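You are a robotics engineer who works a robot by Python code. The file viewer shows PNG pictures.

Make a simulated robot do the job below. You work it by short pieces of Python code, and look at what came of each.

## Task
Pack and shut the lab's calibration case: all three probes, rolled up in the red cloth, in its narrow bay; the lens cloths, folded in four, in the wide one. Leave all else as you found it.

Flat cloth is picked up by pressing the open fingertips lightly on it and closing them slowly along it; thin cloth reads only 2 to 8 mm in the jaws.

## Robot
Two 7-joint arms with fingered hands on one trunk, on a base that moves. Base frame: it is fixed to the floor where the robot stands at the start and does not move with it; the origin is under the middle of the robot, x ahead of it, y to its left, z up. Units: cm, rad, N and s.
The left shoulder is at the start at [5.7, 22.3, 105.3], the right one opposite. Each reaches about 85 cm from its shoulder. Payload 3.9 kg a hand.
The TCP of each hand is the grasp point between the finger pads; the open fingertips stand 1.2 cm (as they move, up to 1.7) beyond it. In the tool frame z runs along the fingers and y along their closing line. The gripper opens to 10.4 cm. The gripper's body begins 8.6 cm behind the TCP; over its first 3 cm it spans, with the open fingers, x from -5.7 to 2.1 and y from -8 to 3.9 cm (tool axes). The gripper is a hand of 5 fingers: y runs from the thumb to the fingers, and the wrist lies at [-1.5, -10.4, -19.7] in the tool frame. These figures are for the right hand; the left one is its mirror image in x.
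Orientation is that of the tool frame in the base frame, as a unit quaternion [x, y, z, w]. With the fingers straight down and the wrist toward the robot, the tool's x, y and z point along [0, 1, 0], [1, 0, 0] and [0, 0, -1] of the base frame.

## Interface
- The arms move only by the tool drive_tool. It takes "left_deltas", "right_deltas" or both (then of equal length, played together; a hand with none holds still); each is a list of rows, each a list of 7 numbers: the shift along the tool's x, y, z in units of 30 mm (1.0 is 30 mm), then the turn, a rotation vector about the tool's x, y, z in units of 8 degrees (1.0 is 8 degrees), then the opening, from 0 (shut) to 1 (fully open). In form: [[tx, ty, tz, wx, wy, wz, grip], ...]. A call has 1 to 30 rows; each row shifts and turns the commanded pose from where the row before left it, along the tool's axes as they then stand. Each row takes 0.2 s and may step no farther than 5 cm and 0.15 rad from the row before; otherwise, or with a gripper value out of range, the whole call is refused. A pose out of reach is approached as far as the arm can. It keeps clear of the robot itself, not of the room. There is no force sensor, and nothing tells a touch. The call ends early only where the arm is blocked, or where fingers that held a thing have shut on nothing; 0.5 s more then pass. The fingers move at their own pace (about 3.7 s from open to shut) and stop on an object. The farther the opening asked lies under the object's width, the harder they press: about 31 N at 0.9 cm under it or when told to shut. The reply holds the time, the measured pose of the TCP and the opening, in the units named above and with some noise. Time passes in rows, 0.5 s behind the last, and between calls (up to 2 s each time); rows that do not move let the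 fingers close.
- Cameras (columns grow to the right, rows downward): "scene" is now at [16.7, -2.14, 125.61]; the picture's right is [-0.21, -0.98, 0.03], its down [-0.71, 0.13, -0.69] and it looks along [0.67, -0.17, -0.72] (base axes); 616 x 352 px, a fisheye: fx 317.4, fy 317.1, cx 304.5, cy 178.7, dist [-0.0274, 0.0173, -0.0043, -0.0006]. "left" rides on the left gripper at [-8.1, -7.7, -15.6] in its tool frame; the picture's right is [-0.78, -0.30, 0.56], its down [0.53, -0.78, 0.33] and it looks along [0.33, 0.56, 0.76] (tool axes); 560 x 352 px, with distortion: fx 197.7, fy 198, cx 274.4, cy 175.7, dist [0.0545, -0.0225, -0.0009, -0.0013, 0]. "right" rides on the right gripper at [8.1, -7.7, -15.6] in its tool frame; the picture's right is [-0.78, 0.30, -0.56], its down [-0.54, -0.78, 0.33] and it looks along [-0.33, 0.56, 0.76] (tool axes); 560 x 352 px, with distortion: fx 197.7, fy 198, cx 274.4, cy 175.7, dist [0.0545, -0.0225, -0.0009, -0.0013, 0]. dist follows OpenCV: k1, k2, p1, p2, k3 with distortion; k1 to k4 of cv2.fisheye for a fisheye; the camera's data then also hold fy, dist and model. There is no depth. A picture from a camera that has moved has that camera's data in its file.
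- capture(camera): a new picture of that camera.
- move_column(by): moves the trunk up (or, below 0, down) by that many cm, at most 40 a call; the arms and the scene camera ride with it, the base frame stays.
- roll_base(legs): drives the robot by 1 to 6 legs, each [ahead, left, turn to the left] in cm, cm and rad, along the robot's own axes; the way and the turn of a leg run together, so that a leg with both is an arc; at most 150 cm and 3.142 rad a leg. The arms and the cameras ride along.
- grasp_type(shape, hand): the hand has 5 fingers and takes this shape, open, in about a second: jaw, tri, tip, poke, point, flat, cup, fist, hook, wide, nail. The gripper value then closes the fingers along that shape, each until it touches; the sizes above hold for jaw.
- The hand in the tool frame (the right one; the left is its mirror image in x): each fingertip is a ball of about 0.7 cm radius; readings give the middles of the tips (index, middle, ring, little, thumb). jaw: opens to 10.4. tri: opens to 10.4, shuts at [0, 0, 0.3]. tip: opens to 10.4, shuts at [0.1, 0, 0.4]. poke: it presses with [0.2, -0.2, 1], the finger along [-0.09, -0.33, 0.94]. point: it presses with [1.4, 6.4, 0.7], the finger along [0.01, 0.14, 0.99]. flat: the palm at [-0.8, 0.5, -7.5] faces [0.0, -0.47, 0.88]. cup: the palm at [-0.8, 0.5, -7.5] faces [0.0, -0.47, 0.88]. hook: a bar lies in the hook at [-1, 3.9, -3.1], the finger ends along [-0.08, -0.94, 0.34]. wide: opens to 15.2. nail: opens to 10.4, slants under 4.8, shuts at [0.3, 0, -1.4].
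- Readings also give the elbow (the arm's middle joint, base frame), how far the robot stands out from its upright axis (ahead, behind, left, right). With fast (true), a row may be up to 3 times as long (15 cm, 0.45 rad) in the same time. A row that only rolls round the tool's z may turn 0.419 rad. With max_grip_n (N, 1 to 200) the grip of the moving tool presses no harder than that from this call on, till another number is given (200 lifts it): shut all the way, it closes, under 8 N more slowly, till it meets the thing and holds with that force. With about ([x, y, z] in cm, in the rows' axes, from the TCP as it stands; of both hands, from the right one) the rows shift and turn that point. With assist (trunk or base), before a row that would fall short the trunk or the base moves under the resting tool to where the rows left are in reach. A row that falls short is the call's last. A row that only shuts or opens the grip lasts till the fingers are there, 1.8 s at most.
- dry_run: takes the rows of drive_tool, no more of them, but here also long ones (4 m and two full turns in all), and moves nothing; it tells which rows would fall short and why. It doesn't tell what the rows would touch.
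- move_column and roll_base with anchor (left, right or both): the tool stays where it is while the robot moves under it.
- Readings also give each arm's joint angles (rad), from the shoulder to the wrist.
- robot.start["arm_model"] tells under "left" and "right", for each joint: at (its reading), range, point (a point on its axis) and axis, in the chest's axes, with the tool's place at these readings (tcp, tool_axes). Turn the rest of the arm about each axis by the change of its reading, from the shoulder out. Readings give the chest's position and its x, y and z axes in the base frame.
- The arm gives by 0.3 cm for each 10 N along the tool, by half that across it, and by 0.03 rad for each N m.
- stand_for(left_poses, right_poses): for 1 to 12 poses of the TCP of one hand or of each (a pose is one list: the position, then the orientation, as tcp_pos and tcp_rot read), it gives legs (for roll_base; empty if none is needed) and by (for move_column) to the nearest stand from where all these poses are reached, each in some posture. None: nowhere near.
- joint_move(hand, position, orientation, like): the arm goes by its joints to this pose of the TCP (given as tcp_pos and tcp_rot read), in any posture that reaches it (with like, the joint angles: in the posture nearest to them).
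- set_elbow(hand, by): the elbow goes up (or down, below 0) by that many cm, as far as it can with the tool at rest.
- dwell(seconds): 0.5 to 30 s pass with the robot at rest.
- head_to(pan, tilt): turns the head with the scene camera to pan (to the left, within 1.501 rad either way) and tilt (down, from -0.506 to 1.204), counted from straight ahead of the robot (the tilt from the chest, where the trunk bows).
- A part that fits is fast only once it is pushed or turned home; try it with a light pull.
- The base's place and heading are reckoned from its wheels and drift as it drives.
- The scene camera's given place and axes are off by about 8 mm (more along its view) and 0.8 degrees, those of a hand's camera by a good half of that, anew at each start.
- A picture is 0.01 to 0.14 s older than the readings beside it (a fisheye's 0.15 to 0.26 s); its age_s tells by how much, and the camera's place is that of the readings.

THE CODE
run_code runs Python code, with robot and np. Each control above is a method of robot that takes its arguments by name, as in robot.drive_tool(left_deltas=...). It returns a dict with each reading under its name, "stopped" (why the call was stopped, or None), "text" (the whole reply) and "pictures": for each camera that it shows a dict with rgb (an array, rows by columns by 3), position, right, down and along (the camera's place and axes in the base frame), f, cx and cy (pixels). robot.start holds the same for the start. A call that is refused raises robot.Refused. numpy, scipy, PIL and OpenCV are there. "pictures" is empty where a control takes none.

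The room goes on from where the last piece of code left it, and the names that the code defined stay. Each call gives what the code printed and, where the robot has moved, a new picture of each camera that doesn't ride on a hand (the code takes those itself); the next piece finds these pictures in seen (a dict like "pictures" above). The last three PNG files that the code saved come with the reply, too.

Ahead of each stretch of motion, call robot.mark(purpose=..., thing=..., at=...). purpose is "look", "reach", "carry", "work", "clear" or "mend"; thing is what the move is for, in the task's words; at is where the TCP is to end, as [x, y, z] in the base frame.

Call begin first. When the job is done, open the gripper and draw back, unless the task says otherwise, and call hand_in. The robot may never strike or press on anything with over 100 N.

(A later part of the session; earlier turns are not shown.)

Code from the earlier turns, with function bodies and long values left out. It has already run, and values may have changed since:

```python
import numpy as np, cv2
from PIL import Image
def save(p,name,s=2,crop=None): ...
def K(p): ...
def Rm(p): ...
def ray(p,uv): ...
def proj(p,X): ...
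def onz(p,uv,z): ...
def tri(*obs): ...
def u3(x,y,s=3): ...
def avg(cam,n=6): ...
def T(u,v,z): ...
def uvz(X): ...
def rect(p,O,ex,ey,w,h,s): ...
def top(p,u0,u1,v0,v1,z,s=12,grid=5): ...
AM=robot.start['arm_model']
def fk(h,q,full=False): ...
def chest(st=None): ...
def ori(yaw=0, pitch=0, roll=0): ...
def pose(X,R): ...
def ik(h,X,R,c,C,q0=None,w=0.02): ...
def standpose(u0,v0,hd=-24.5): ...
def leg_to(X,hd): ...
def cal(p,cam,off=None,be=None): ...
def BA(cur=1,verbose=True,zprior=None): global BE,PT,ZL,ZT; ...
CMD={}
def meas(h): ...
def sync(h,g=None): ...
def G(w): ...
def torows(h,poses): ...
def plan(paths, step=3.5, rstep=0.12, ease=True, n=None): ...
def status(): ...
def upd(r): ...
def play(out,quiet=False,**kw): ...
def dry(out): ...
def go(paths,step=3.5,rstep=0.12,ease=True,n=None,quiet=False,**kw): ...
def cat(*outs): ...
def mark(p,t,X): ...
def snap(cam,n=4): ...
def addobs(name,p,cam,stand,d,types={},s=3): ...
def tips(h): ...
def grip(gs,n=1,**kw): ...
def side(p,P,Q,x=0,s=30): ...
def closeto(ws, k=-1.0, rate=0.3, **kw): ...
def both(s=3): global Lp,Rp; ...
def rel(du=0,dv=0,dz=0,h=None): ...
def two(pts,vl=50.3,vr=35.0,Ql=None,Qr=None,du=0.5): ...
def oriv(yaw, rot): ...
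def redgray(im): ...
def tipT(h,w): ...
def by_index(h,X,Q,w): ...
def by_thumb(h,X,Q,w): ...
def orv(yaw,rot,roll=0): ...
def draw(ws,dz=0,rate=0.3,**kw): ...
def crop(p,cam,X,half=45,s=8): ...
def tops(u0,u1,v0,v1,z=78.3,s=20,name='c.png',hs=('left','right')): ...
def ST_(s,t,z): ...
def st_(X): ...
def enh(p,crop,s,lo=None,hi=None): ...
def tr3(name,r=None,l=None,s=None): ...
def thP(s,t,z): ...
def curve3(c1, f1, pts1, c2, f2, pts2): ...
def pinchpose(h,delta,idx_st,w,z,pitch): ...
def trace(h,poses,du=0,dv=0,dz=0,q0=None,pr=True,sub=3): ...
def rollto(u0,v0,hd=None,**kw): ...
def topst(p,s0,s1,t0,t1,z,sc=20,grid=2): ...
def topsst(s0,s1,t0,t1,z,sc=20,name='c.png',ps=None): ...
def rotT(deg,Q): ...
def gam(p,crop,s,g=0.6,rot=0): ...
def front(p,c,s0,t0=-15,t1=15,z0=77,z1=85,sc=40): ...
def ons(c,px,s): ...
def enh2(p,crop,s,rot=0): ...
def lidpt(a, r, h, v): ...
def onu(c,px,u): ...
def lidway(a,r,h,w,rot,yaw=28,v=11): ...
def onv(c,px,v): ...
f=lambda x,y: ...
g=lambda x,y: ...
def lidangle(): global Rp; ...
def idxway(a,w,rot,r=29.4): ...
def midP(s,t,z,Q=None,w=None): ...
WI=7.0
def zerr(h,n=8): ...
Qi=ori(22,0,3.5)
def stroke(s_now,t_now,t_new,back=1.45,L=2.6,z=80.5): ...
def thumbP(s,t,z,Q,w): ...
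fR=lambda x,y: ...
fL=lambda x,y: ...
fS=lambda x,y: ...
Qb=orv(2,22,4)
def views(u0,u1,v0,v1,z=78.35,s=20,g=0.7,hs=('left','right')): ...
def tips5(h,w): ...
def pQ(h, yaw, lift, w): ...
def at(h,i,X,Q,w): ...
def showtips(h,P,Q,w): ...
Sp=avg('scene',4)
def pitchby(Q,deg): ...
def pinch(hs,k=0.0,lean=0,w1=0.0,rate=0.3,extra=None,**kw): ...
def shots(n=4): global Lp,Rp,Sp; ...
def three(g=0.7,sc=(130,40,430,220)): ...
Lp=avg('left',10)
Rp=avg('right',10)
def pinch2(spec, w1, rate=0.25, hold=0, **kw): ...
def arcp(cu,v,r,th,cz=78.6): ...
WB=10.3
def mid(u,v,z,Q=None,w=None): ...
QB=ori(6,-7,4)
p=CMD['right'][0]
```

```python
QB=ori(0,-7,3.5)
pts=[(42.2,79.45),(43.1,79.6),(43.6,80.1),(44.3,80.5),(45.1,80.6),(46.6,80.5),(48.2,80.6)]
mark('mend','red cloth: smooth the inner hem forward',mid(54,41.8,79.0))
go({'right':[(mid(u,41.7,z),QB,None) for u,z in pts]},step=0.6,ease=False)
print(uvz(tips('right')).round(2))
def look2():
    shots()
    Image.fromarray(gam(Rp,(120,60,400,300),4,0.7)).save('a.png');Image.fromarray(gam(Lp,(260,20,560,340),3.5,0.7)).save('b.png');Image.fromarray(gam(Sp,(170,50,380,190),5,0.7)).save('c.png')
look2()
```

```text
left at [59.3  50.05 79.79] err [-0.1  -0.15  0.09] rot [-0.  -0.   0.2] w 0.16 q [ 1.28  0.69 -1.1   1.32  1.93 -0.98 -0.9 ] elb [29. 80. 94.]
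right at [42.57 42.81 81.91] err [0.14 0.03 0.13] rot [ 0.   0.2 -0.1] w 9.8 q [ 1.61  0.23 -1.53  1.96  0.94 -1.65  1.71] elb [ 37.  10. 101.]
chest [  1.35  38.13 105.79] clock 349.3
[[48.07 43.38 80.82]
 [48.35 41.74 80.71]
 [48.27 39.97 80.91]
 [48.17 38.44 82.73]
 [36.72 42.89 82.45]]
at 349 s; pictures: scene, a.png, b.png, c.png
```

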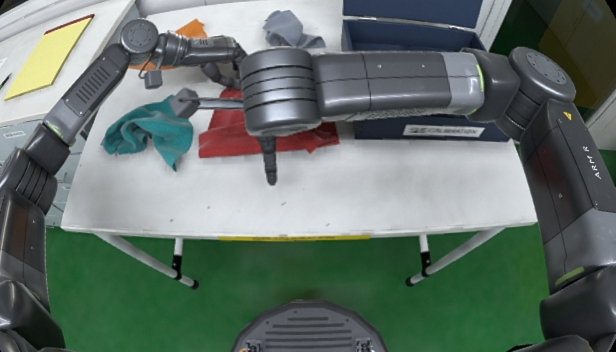

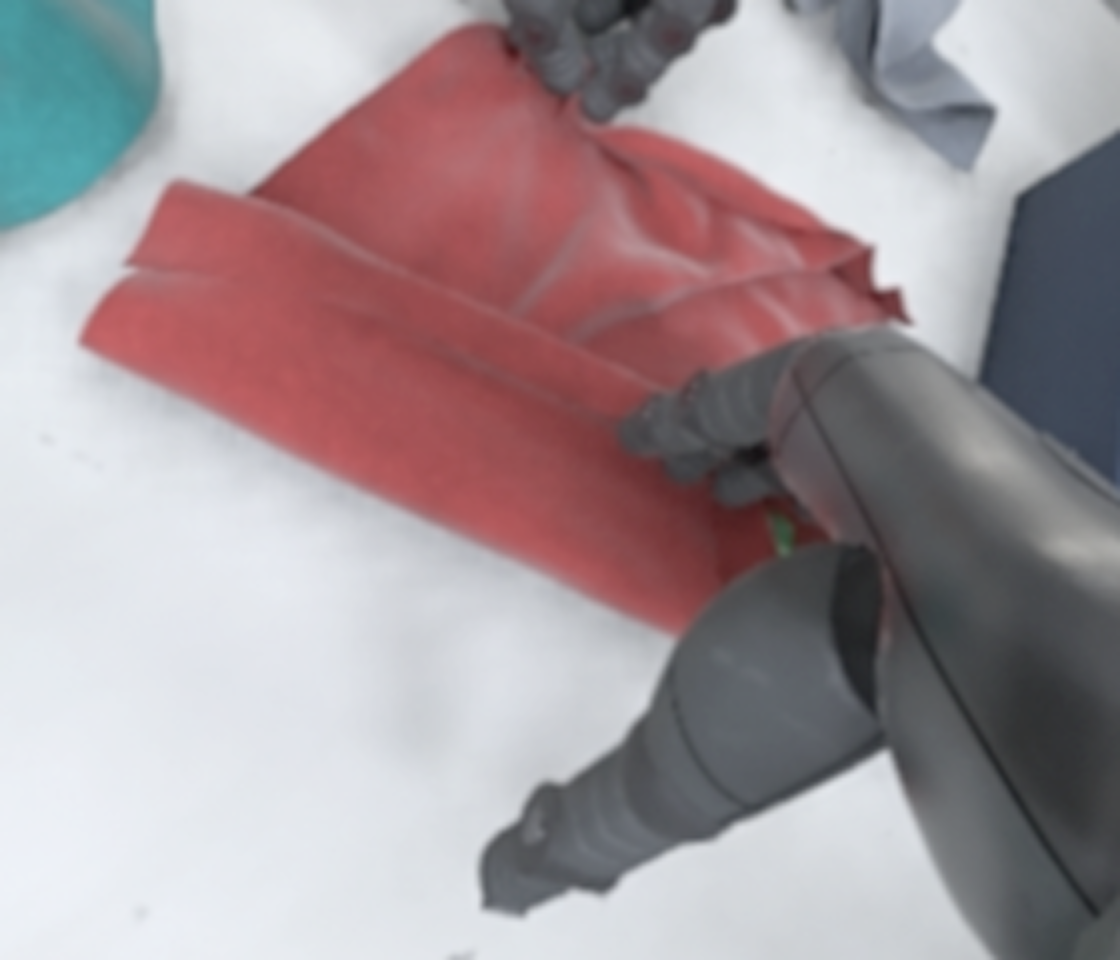

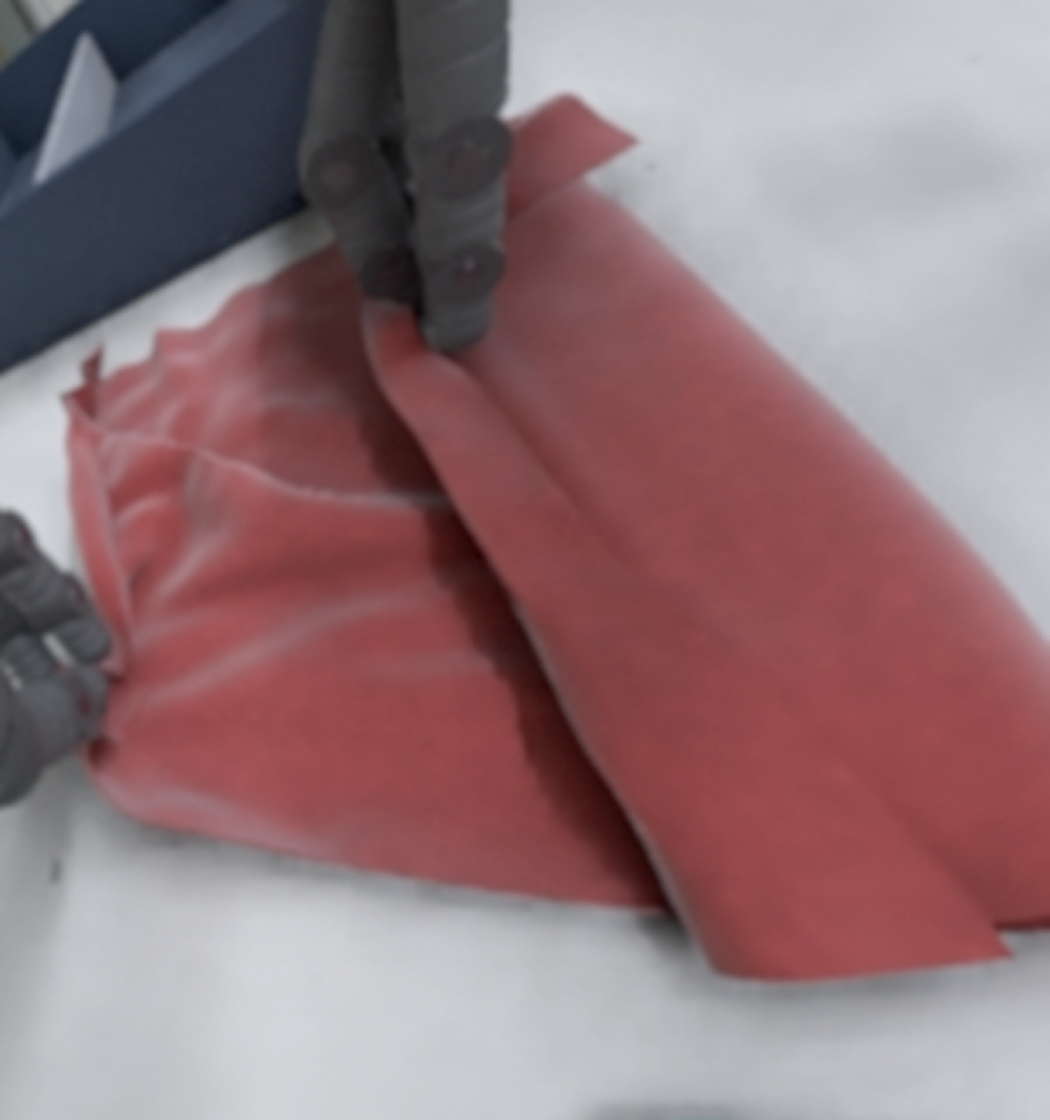

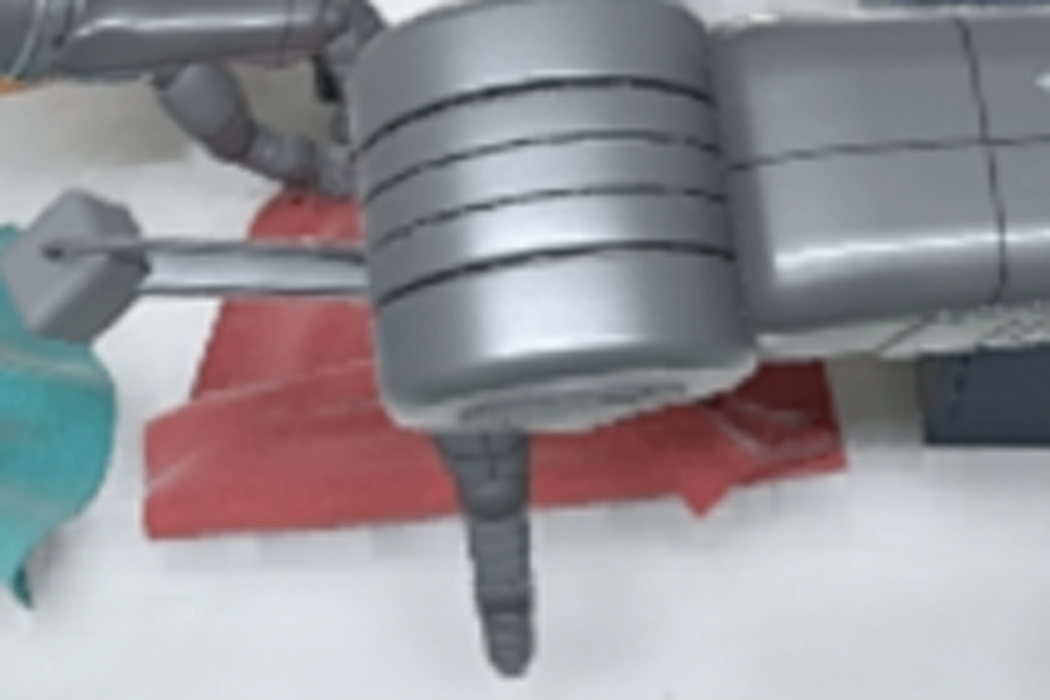

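```python
pts=[(49.3,80.35),(50.2,79.6),(50.9,79.05),(53.4,79.0)]
go({'right':[(mid(u,41.7,z),QB,None) for u,z in pts]},step=0.65,ease=False)
print(uvz(tips('right')).round(2))
look2()
```

```text
left at [59.31 50.06 79.79] err [-0.09 -0.14  0.09] rot [-0.  -0.   0.2] w 0.16 q [ 1.28  0.7  -1.1   1.32  1.93 -0.98 -0.9 ] elb [29. 80. 94.]
right at [47.79 42.78 80.31] err [0.16 0.01 0.13] rot [ 0.   0.2 -0.1] w 9.82 q [ 1.6   0.23 -1.55  1.79  0.92 -1.52  1.58] elb [ 37.  10. 101.]
chest [  1.39  38.14 105.74] clock 351.5
[[53.29 43.36 79.22]
 [53.58 41.72 79.11]
 [53.49 39.94 79.31]
 [53.39 38.41 81.13]
 [41.94 42.86 80.85]]
at 352 s; pictures: scene, a.png, b.png, c.png
```

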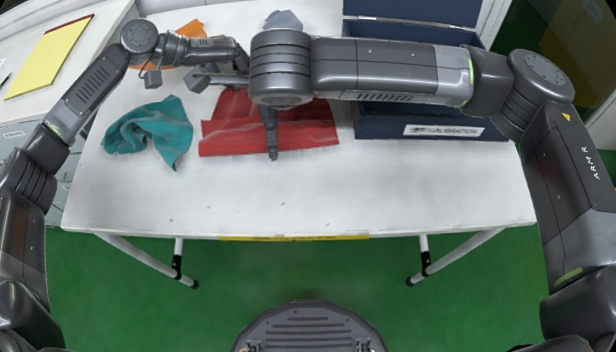

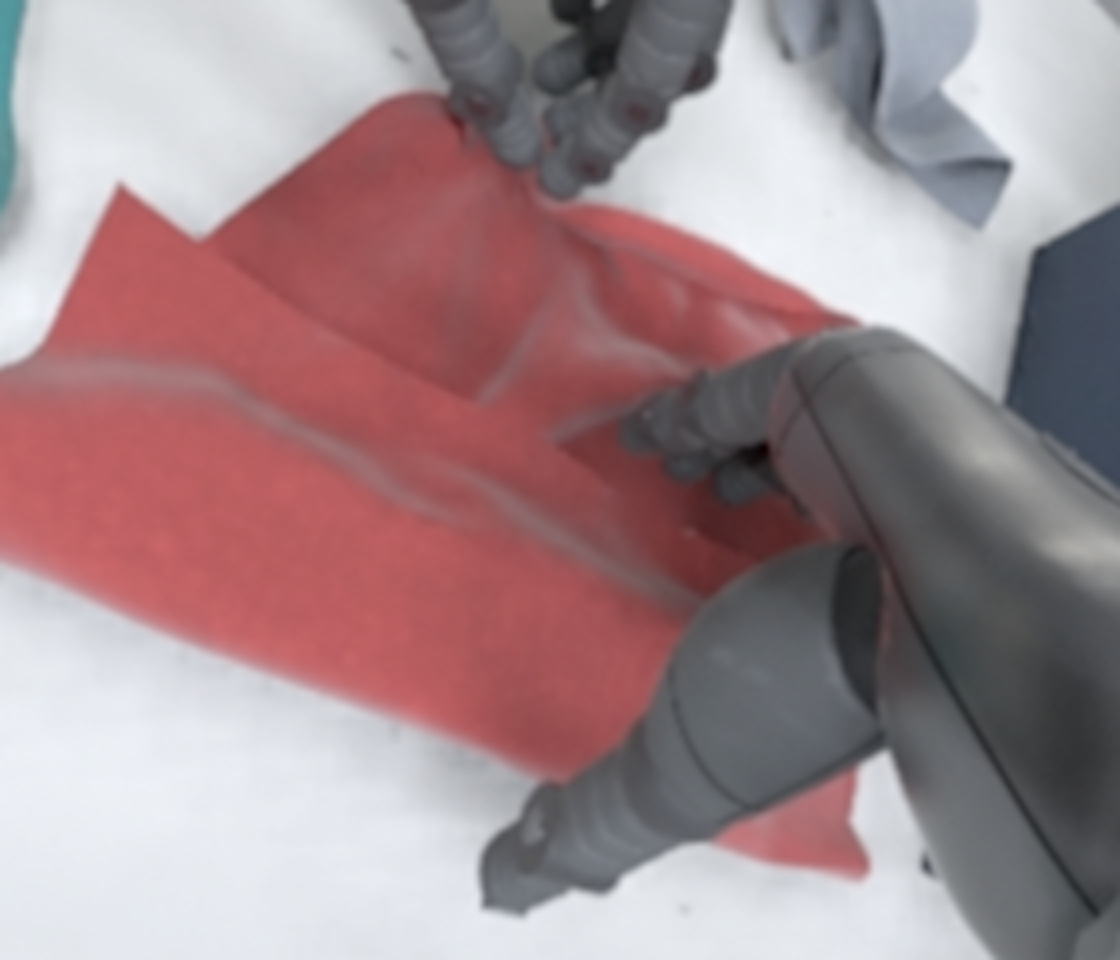

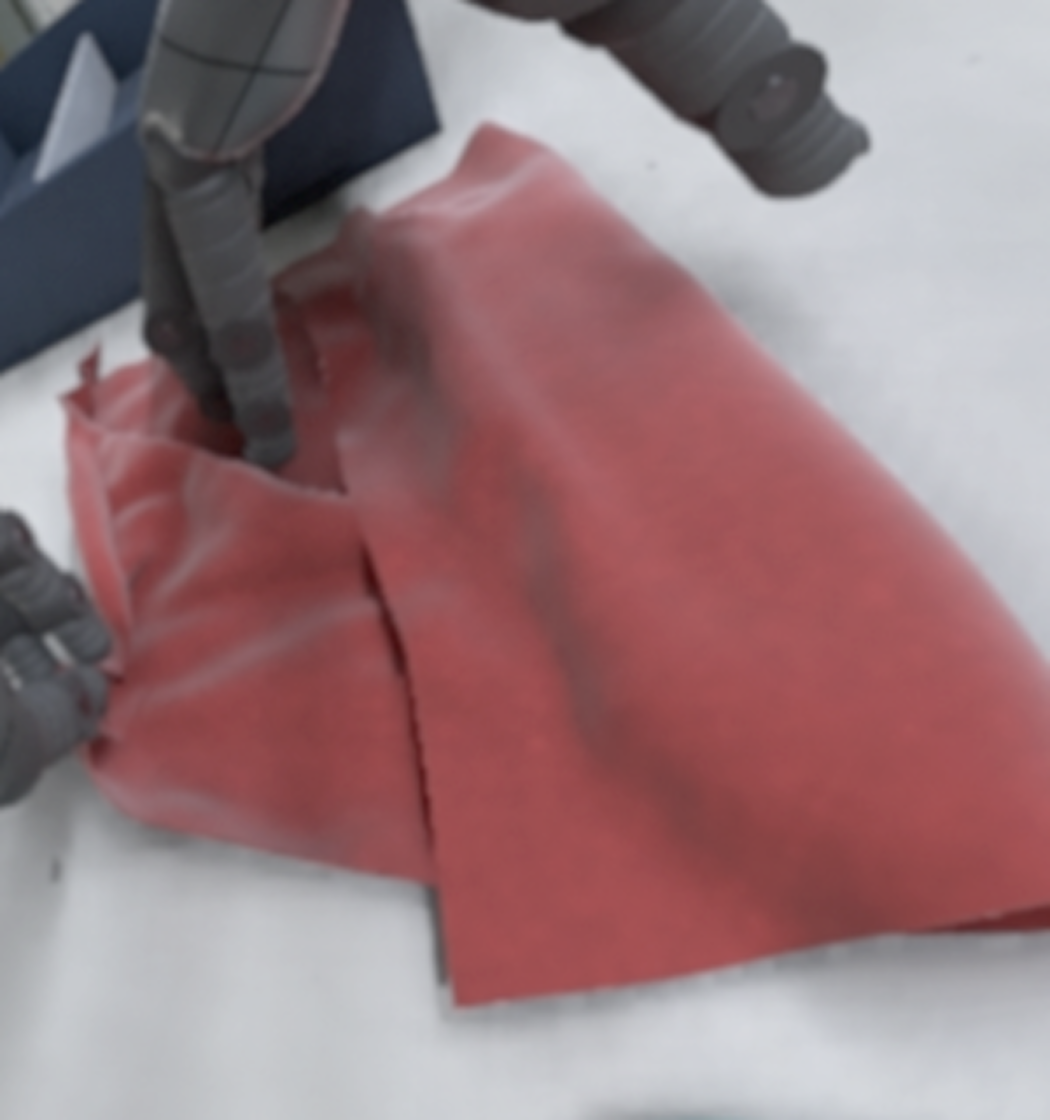

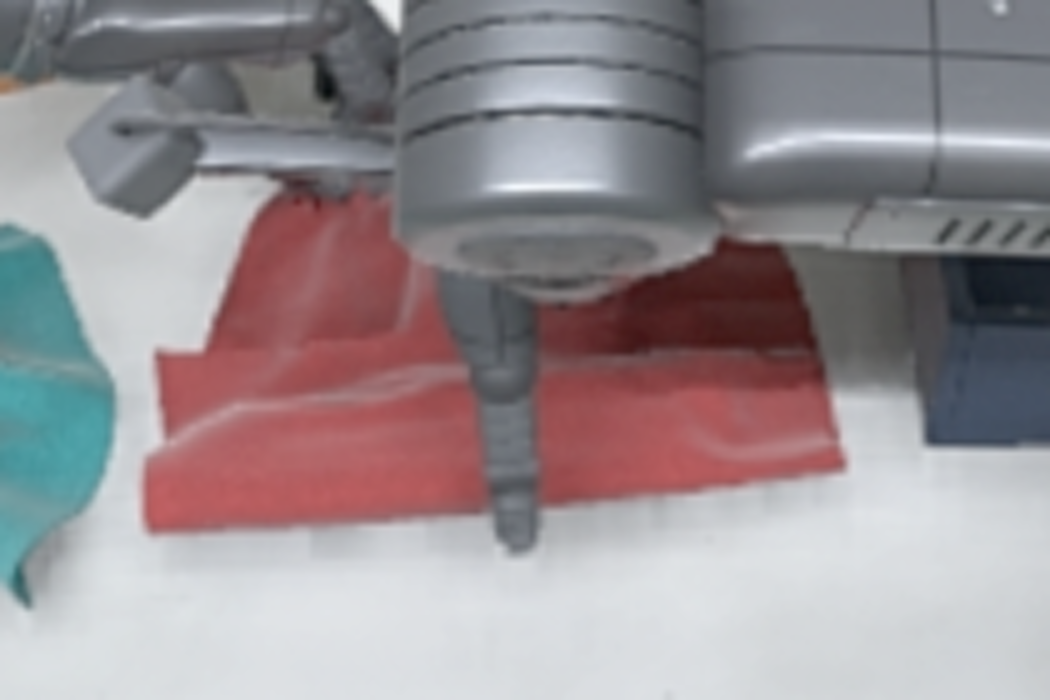

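```python
views(38,64,28,60,z=78.5,s=30,g=0.65,hs=('right',))
```

```text
at 352 s; pictures: a.png, b.png, c.png
```

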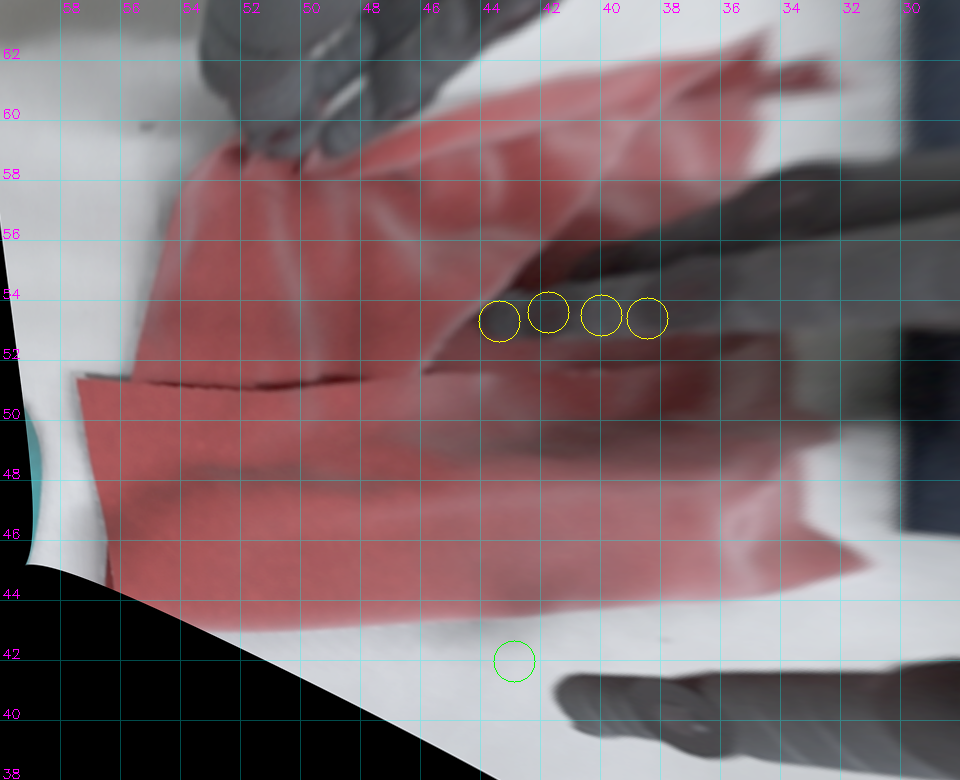

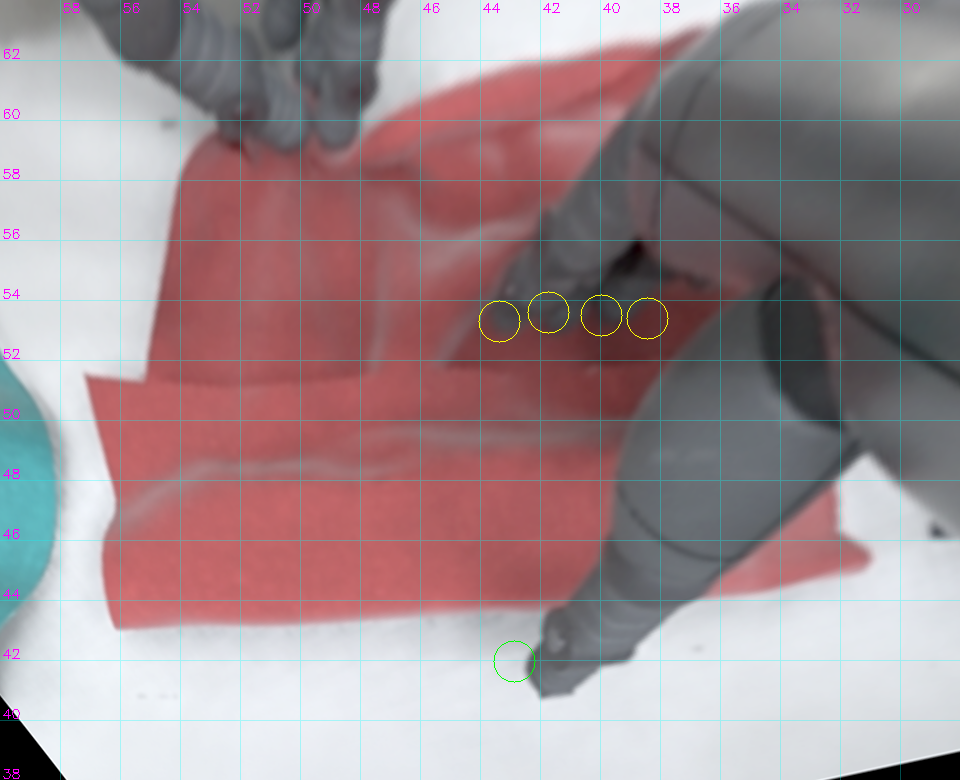

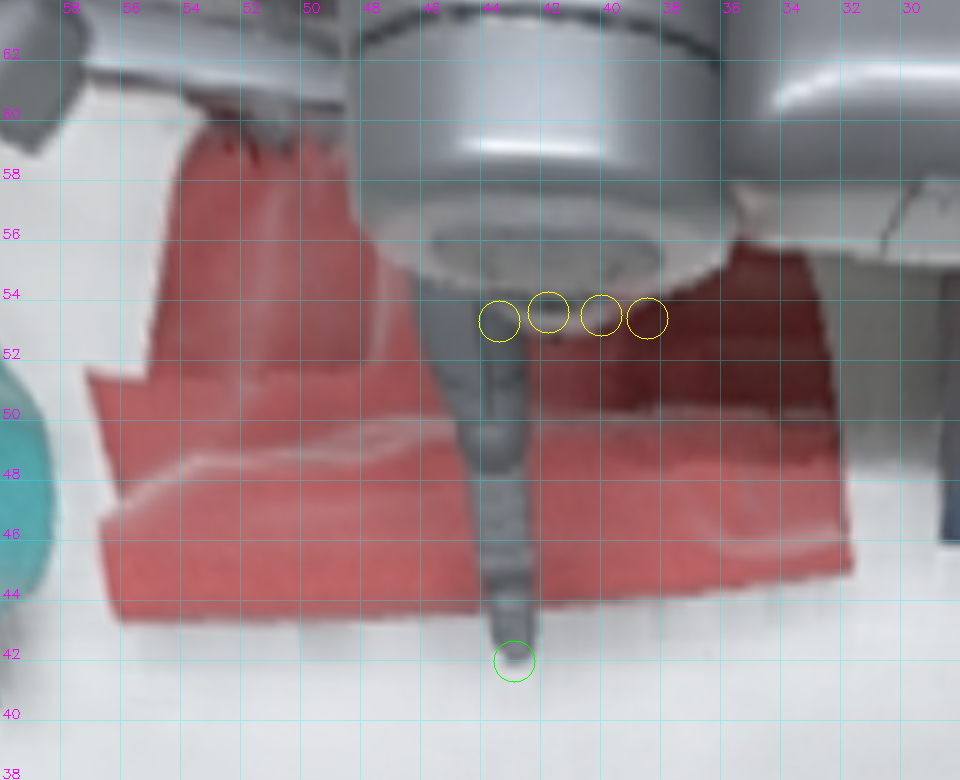

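```python
QB2=ori(3,-7,4.5)
mark('mend','red cloth: snug the inner flap and probes',mid(47.3,42.4,78.95,QB2))
pts=[(52.7,42.3,78.93),(51.0,42.5,78.95),(49.8,42.5,78.97),(47.4,42.4,78.97)]
go({'right':[(mid(u,v,z,QB2),QB2,None) for u,v,z in pts]},step=0.5,ease=False)
print(uvz(tips('right')).round(2))
look2()
```

```text
left at [59.3  50.06 79.79] err [-0.1  -0.14  0.09] rot [-0.  -0.   0.2] w 0.16 q [ 1.28  0.7  -1.1   1.32  1.93 -0.98 -0.9 ] elb [29. 80. 94.]
right at [41.7  43.18 80.28] err [0.11 0.02 0.11] rot [-0.1  0.1 -0.5] w 9.91 q [ 1.57  0.24 -1.55  1.99  0.89 -1.61  1.7 ] elb [ 37.  10. 100.]
chest [  1.37  38.13 105.74] clock 354.4
[[47.53 44.11 79.33]
 [47.52 42.39 79.07]
 [47.51 40.61 79.24]
 [47.48 39.05 81.04]
 [35.85 43.   80.82]]
at 355 s; pictures: scene, a.png, b.png, c.png
```

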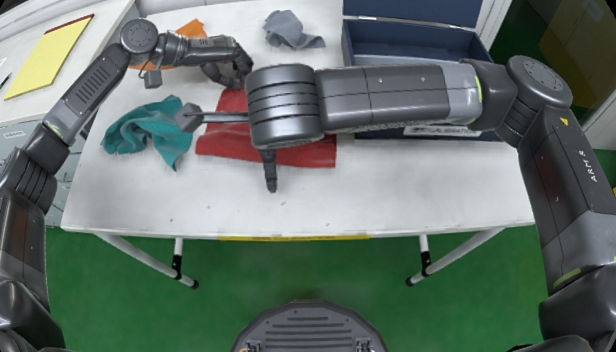

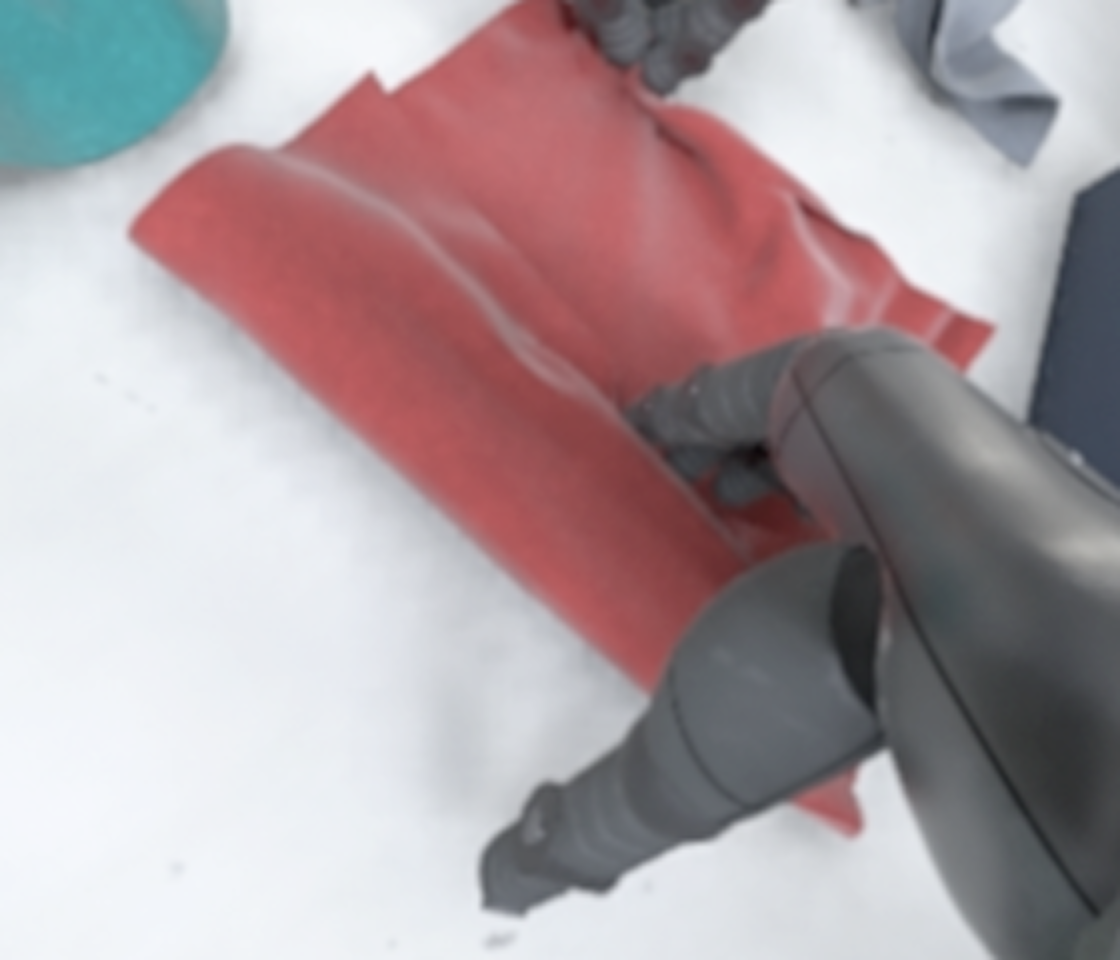

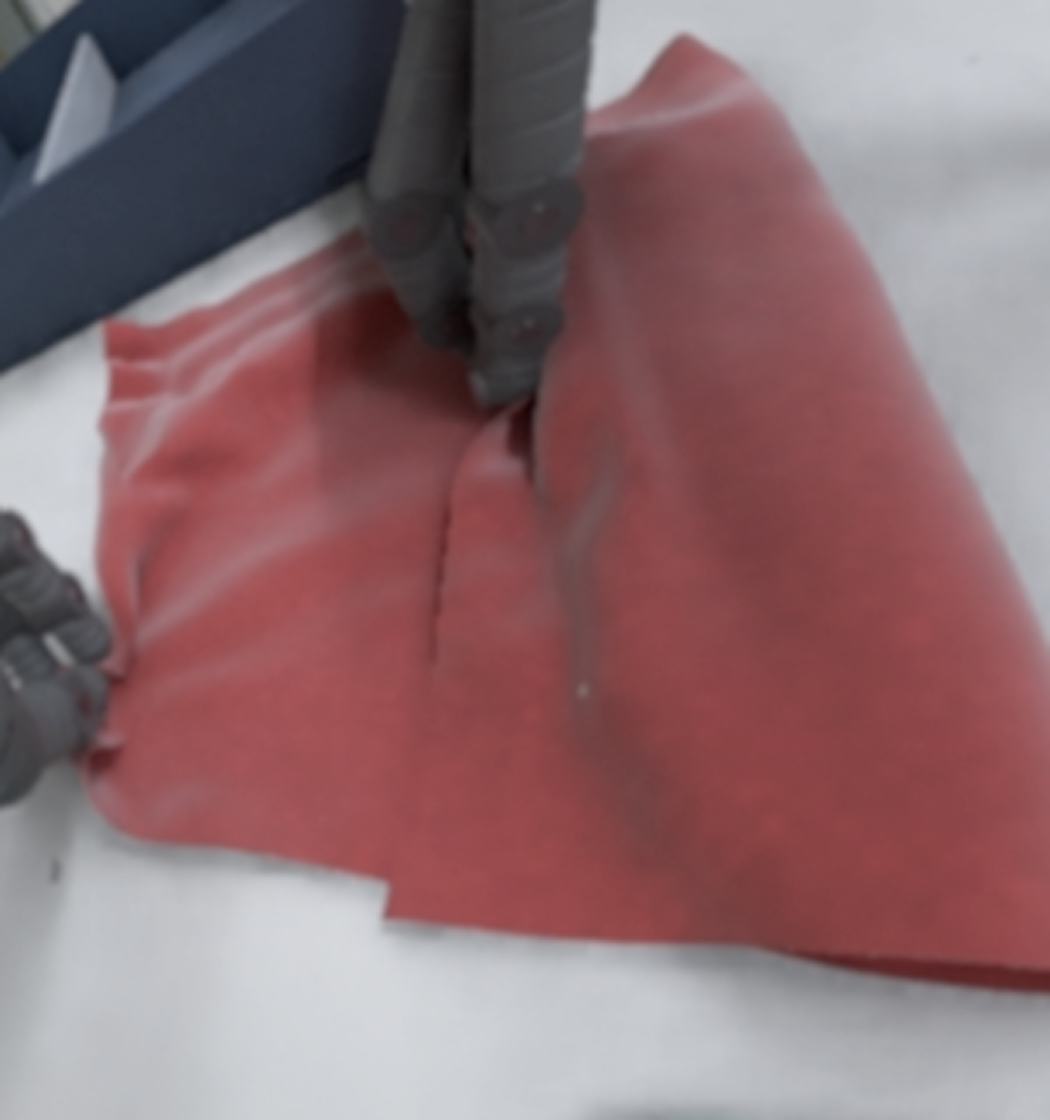

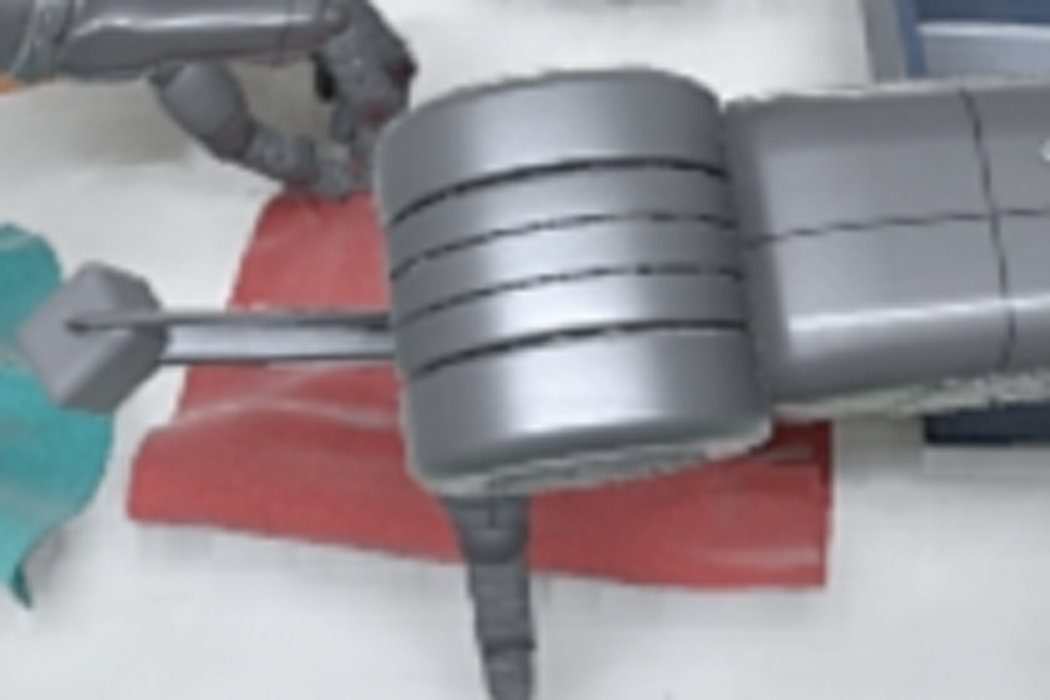

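```python
views(34,64,28,60,z=78.5,s=30,g=0.65,hs=('right',))
```

```text
at 355 s; pictures: a.png, b.png, c.png
```

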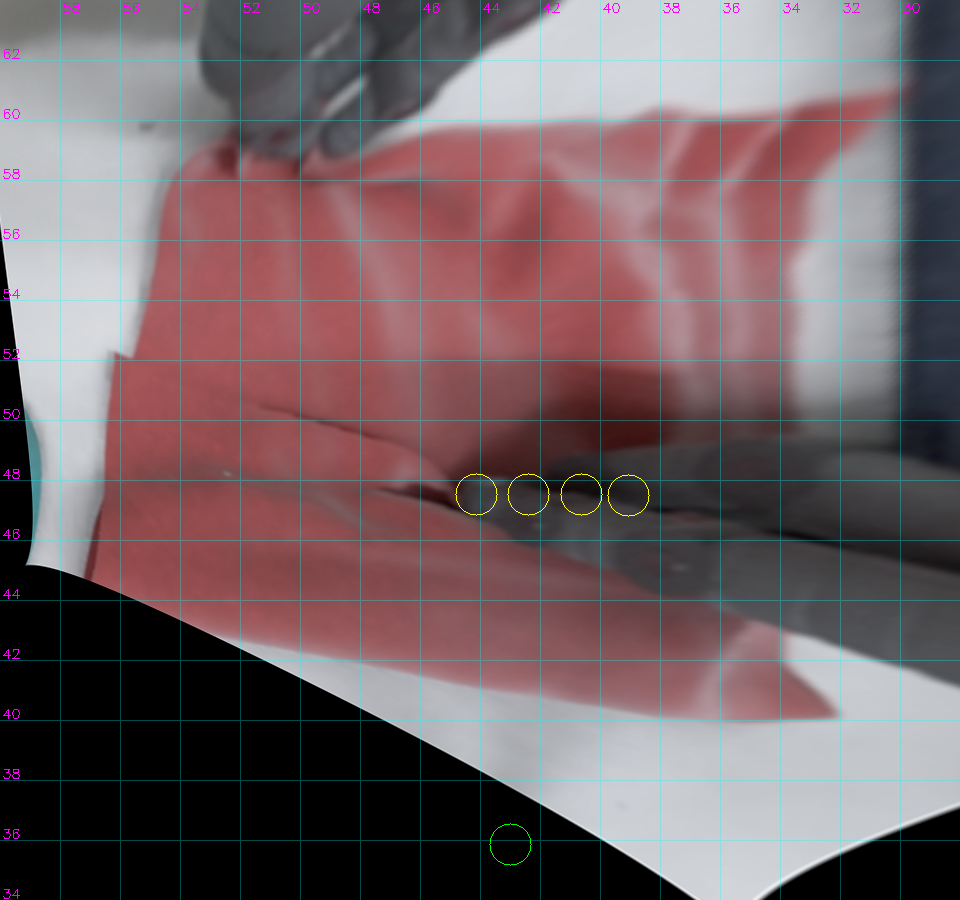

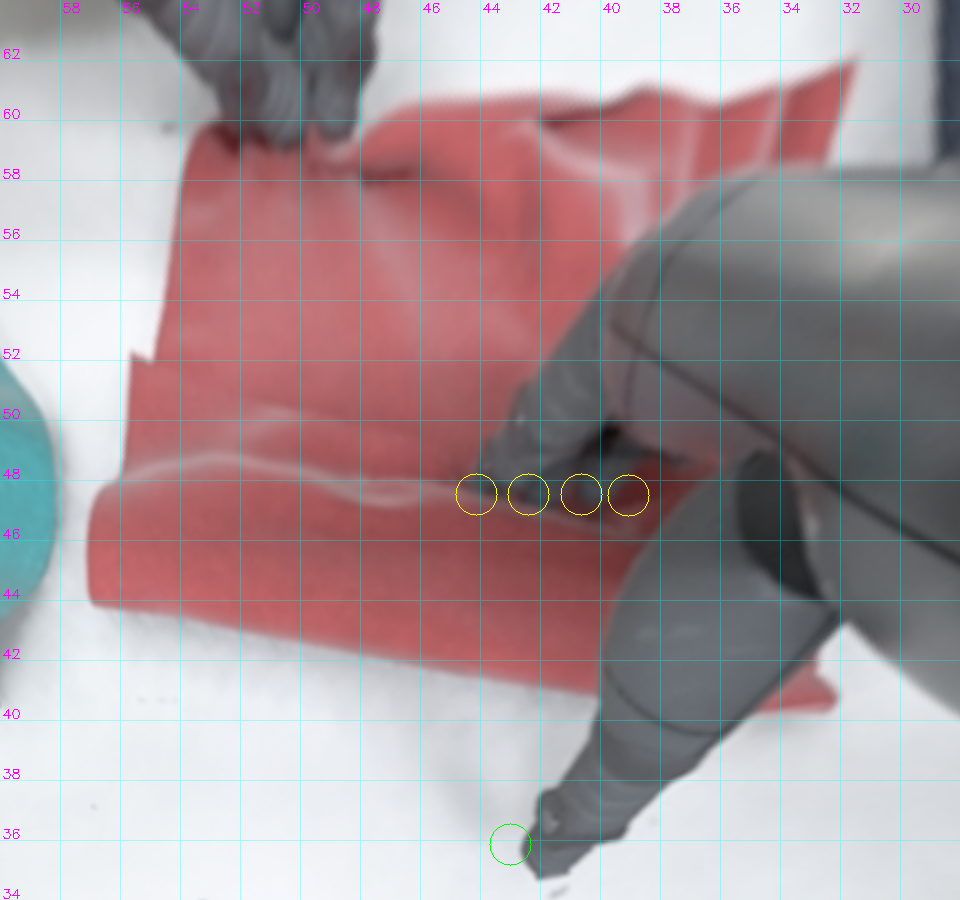

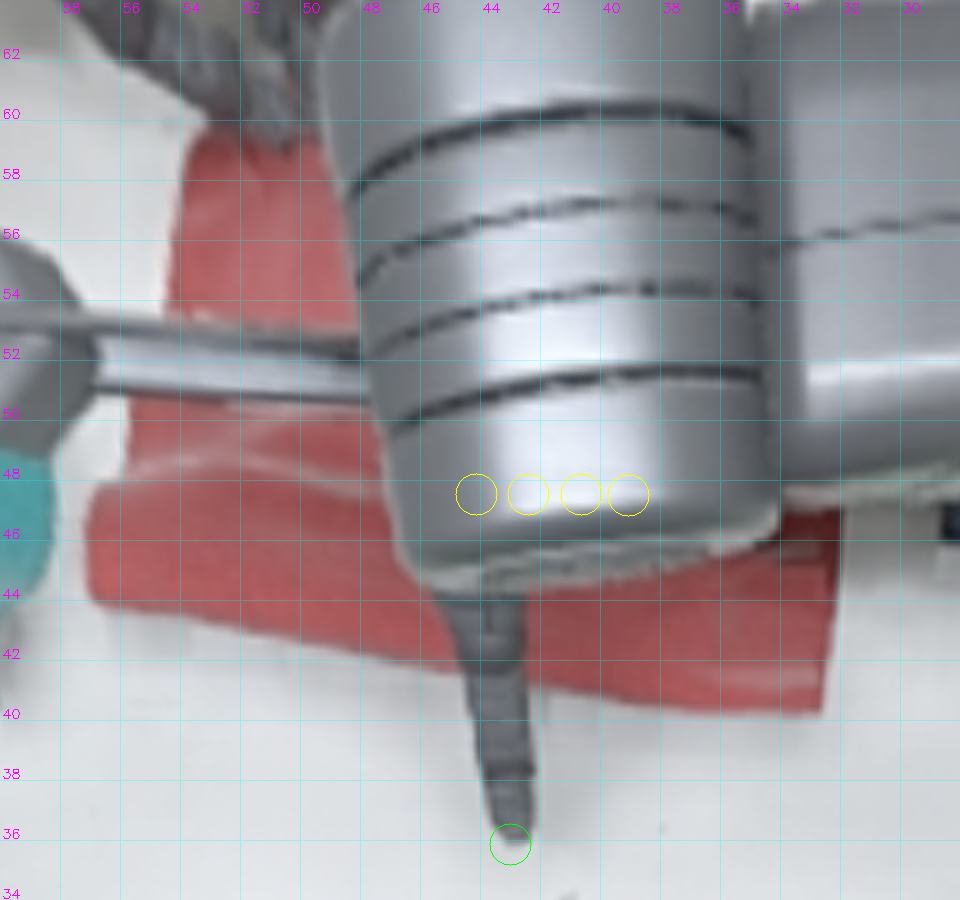

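```python
shots(12)
Image.fromarray(gam(Lp,(385,160,465,260),10,0.6)).save('a.png');Image.fromarray(gam(Rp,(180,85,280,175),10,0.6)).save('b.png');Image.fromarray(gam(Lp,(250,80,400,270),6,0.6)).save('c.png')
```

```text
at 355 s; pictures: a.png, b.png, c.png
```

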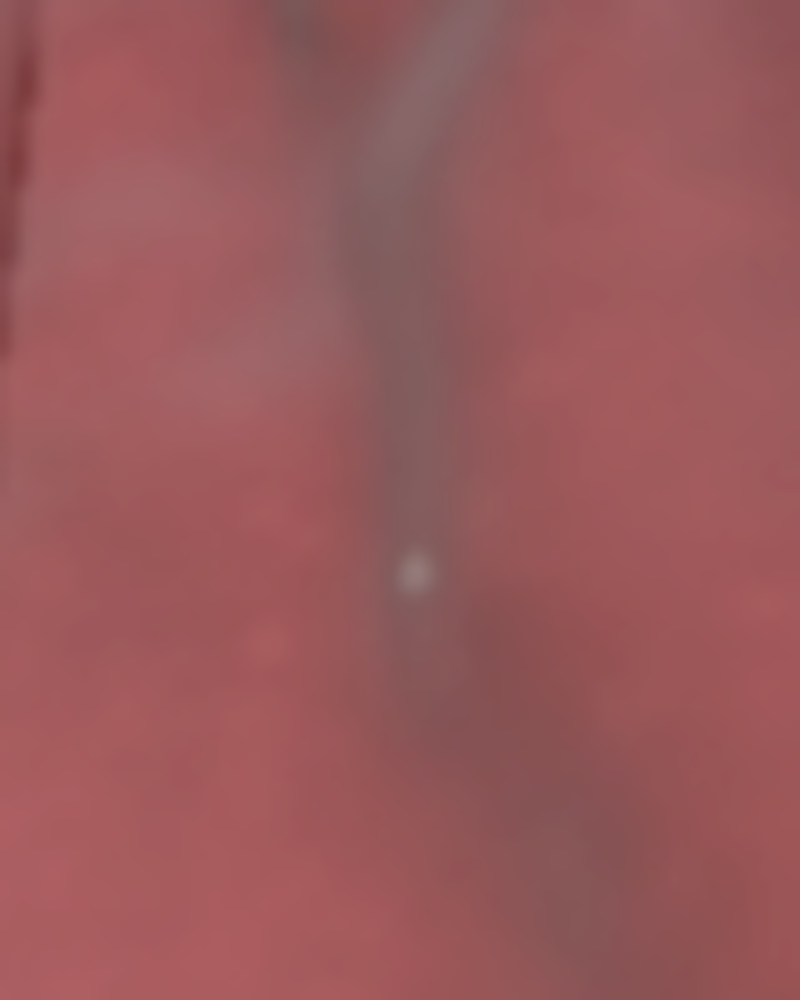

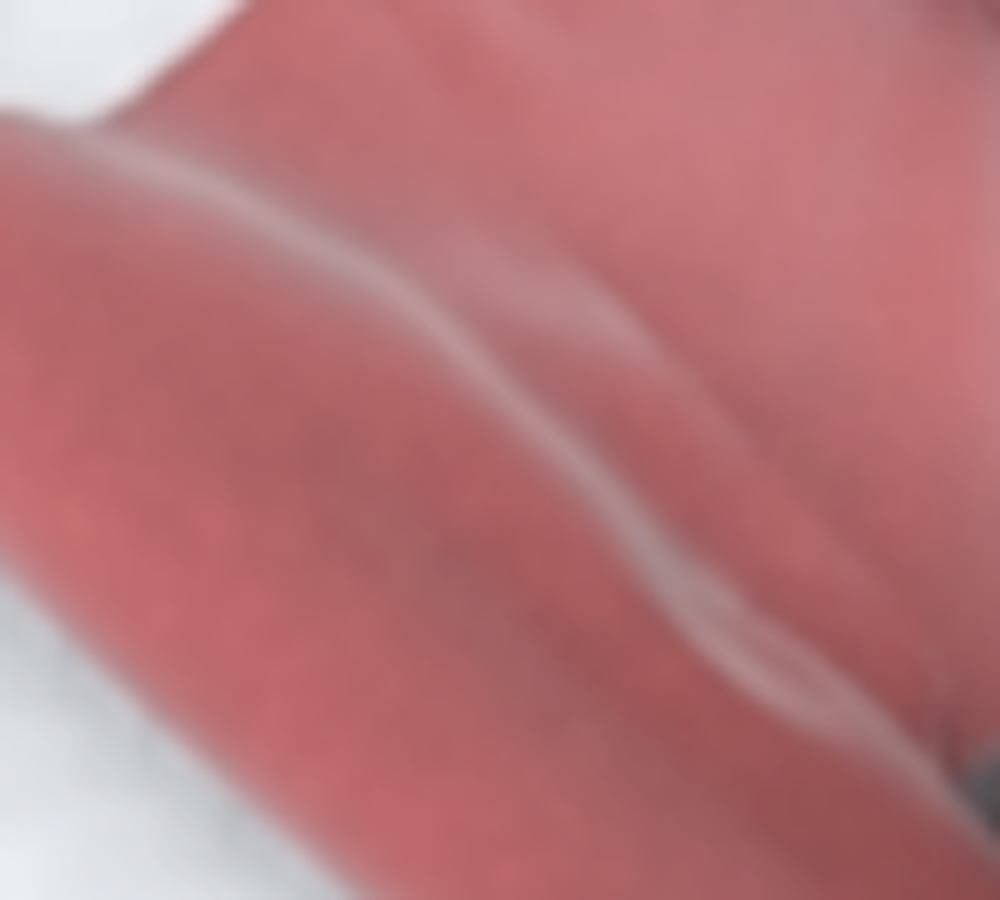

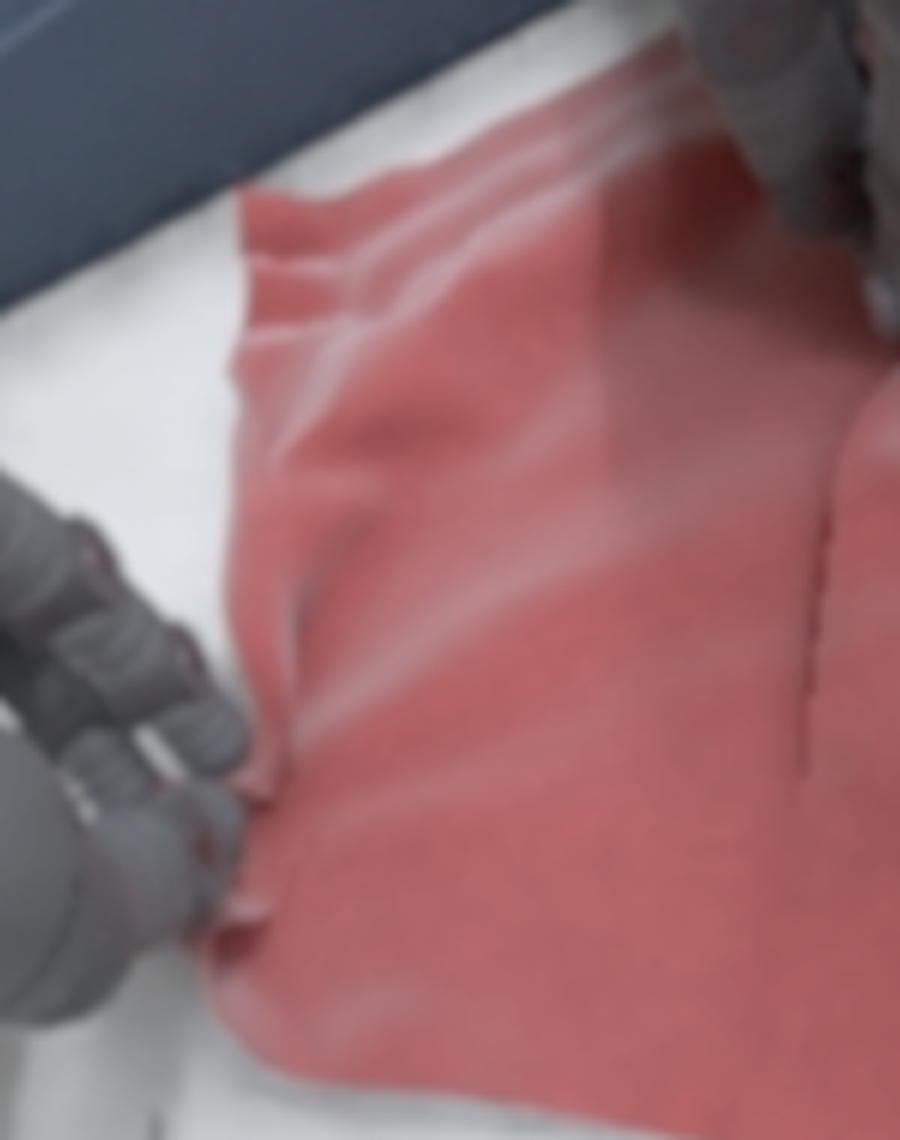

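```python
W0=5.0
QR=pitchby(pQ('right',84,4,W0),0.5);PR=at('right',4,T(58.9,33.2,78.58),QR,W0);showtips('right',PR,QR,W0)
mark('reach','red cloth: right corner of the outer flap',PR)
go({'right':[(mid(48.4,42.4,80.6,QB2),QB2,None),(T(46,41.5,85),ori(22,-4,2),G(8.2)),(T(54,38,85),ori(62,0,0),G(5.8)),(PR+T(0,0,2.5),QR,G(W0)),(PR,QR,None)]},step=2.2)
print(uvz(tips('right')).round(2))
shots();views(36,66,28,60,z=78.5,s=28,g=0.65,hs=('right',))
```

```text
right [59.22 36.45 78.97] [[59.0, 39.7, 78.6], [60.7, 39.5, 78.8], [62.3, 39.4, 79.2], [63.7, 39.5, 80.6], [58.9, 33.2, 78.6]]
left at [59.26 50.04 79.84] err [-0.14 -0.16  0.14] rot [-0.  -0.   0.2] w 0.16 q [ 1.28  0.69 -1.1   1.32  1.93 -0.98 -0.9 ] elb [29. 80. 94.]
right at [59.33 36.49 79.33] err [0.11 0.04 0.36] rot [ 0.  -0.1 -0.4] w 5.06 q [ 1.49  0.37 -1.33  1.19  1.72 -1.06 -0.81] elb [35.  5. 98.]
chest [  1.28  38.08 105.86] clock 358.4
[[59.08 39.72 79.02]
 [60.77 39.57 79.14]
 [62.42 39.5  79.48]
 [63.77 39.46 80.95]
 [58.96 33.17 78.9 ]]
at 358 s; pictures: scene, a.png, b.png, c.png
```

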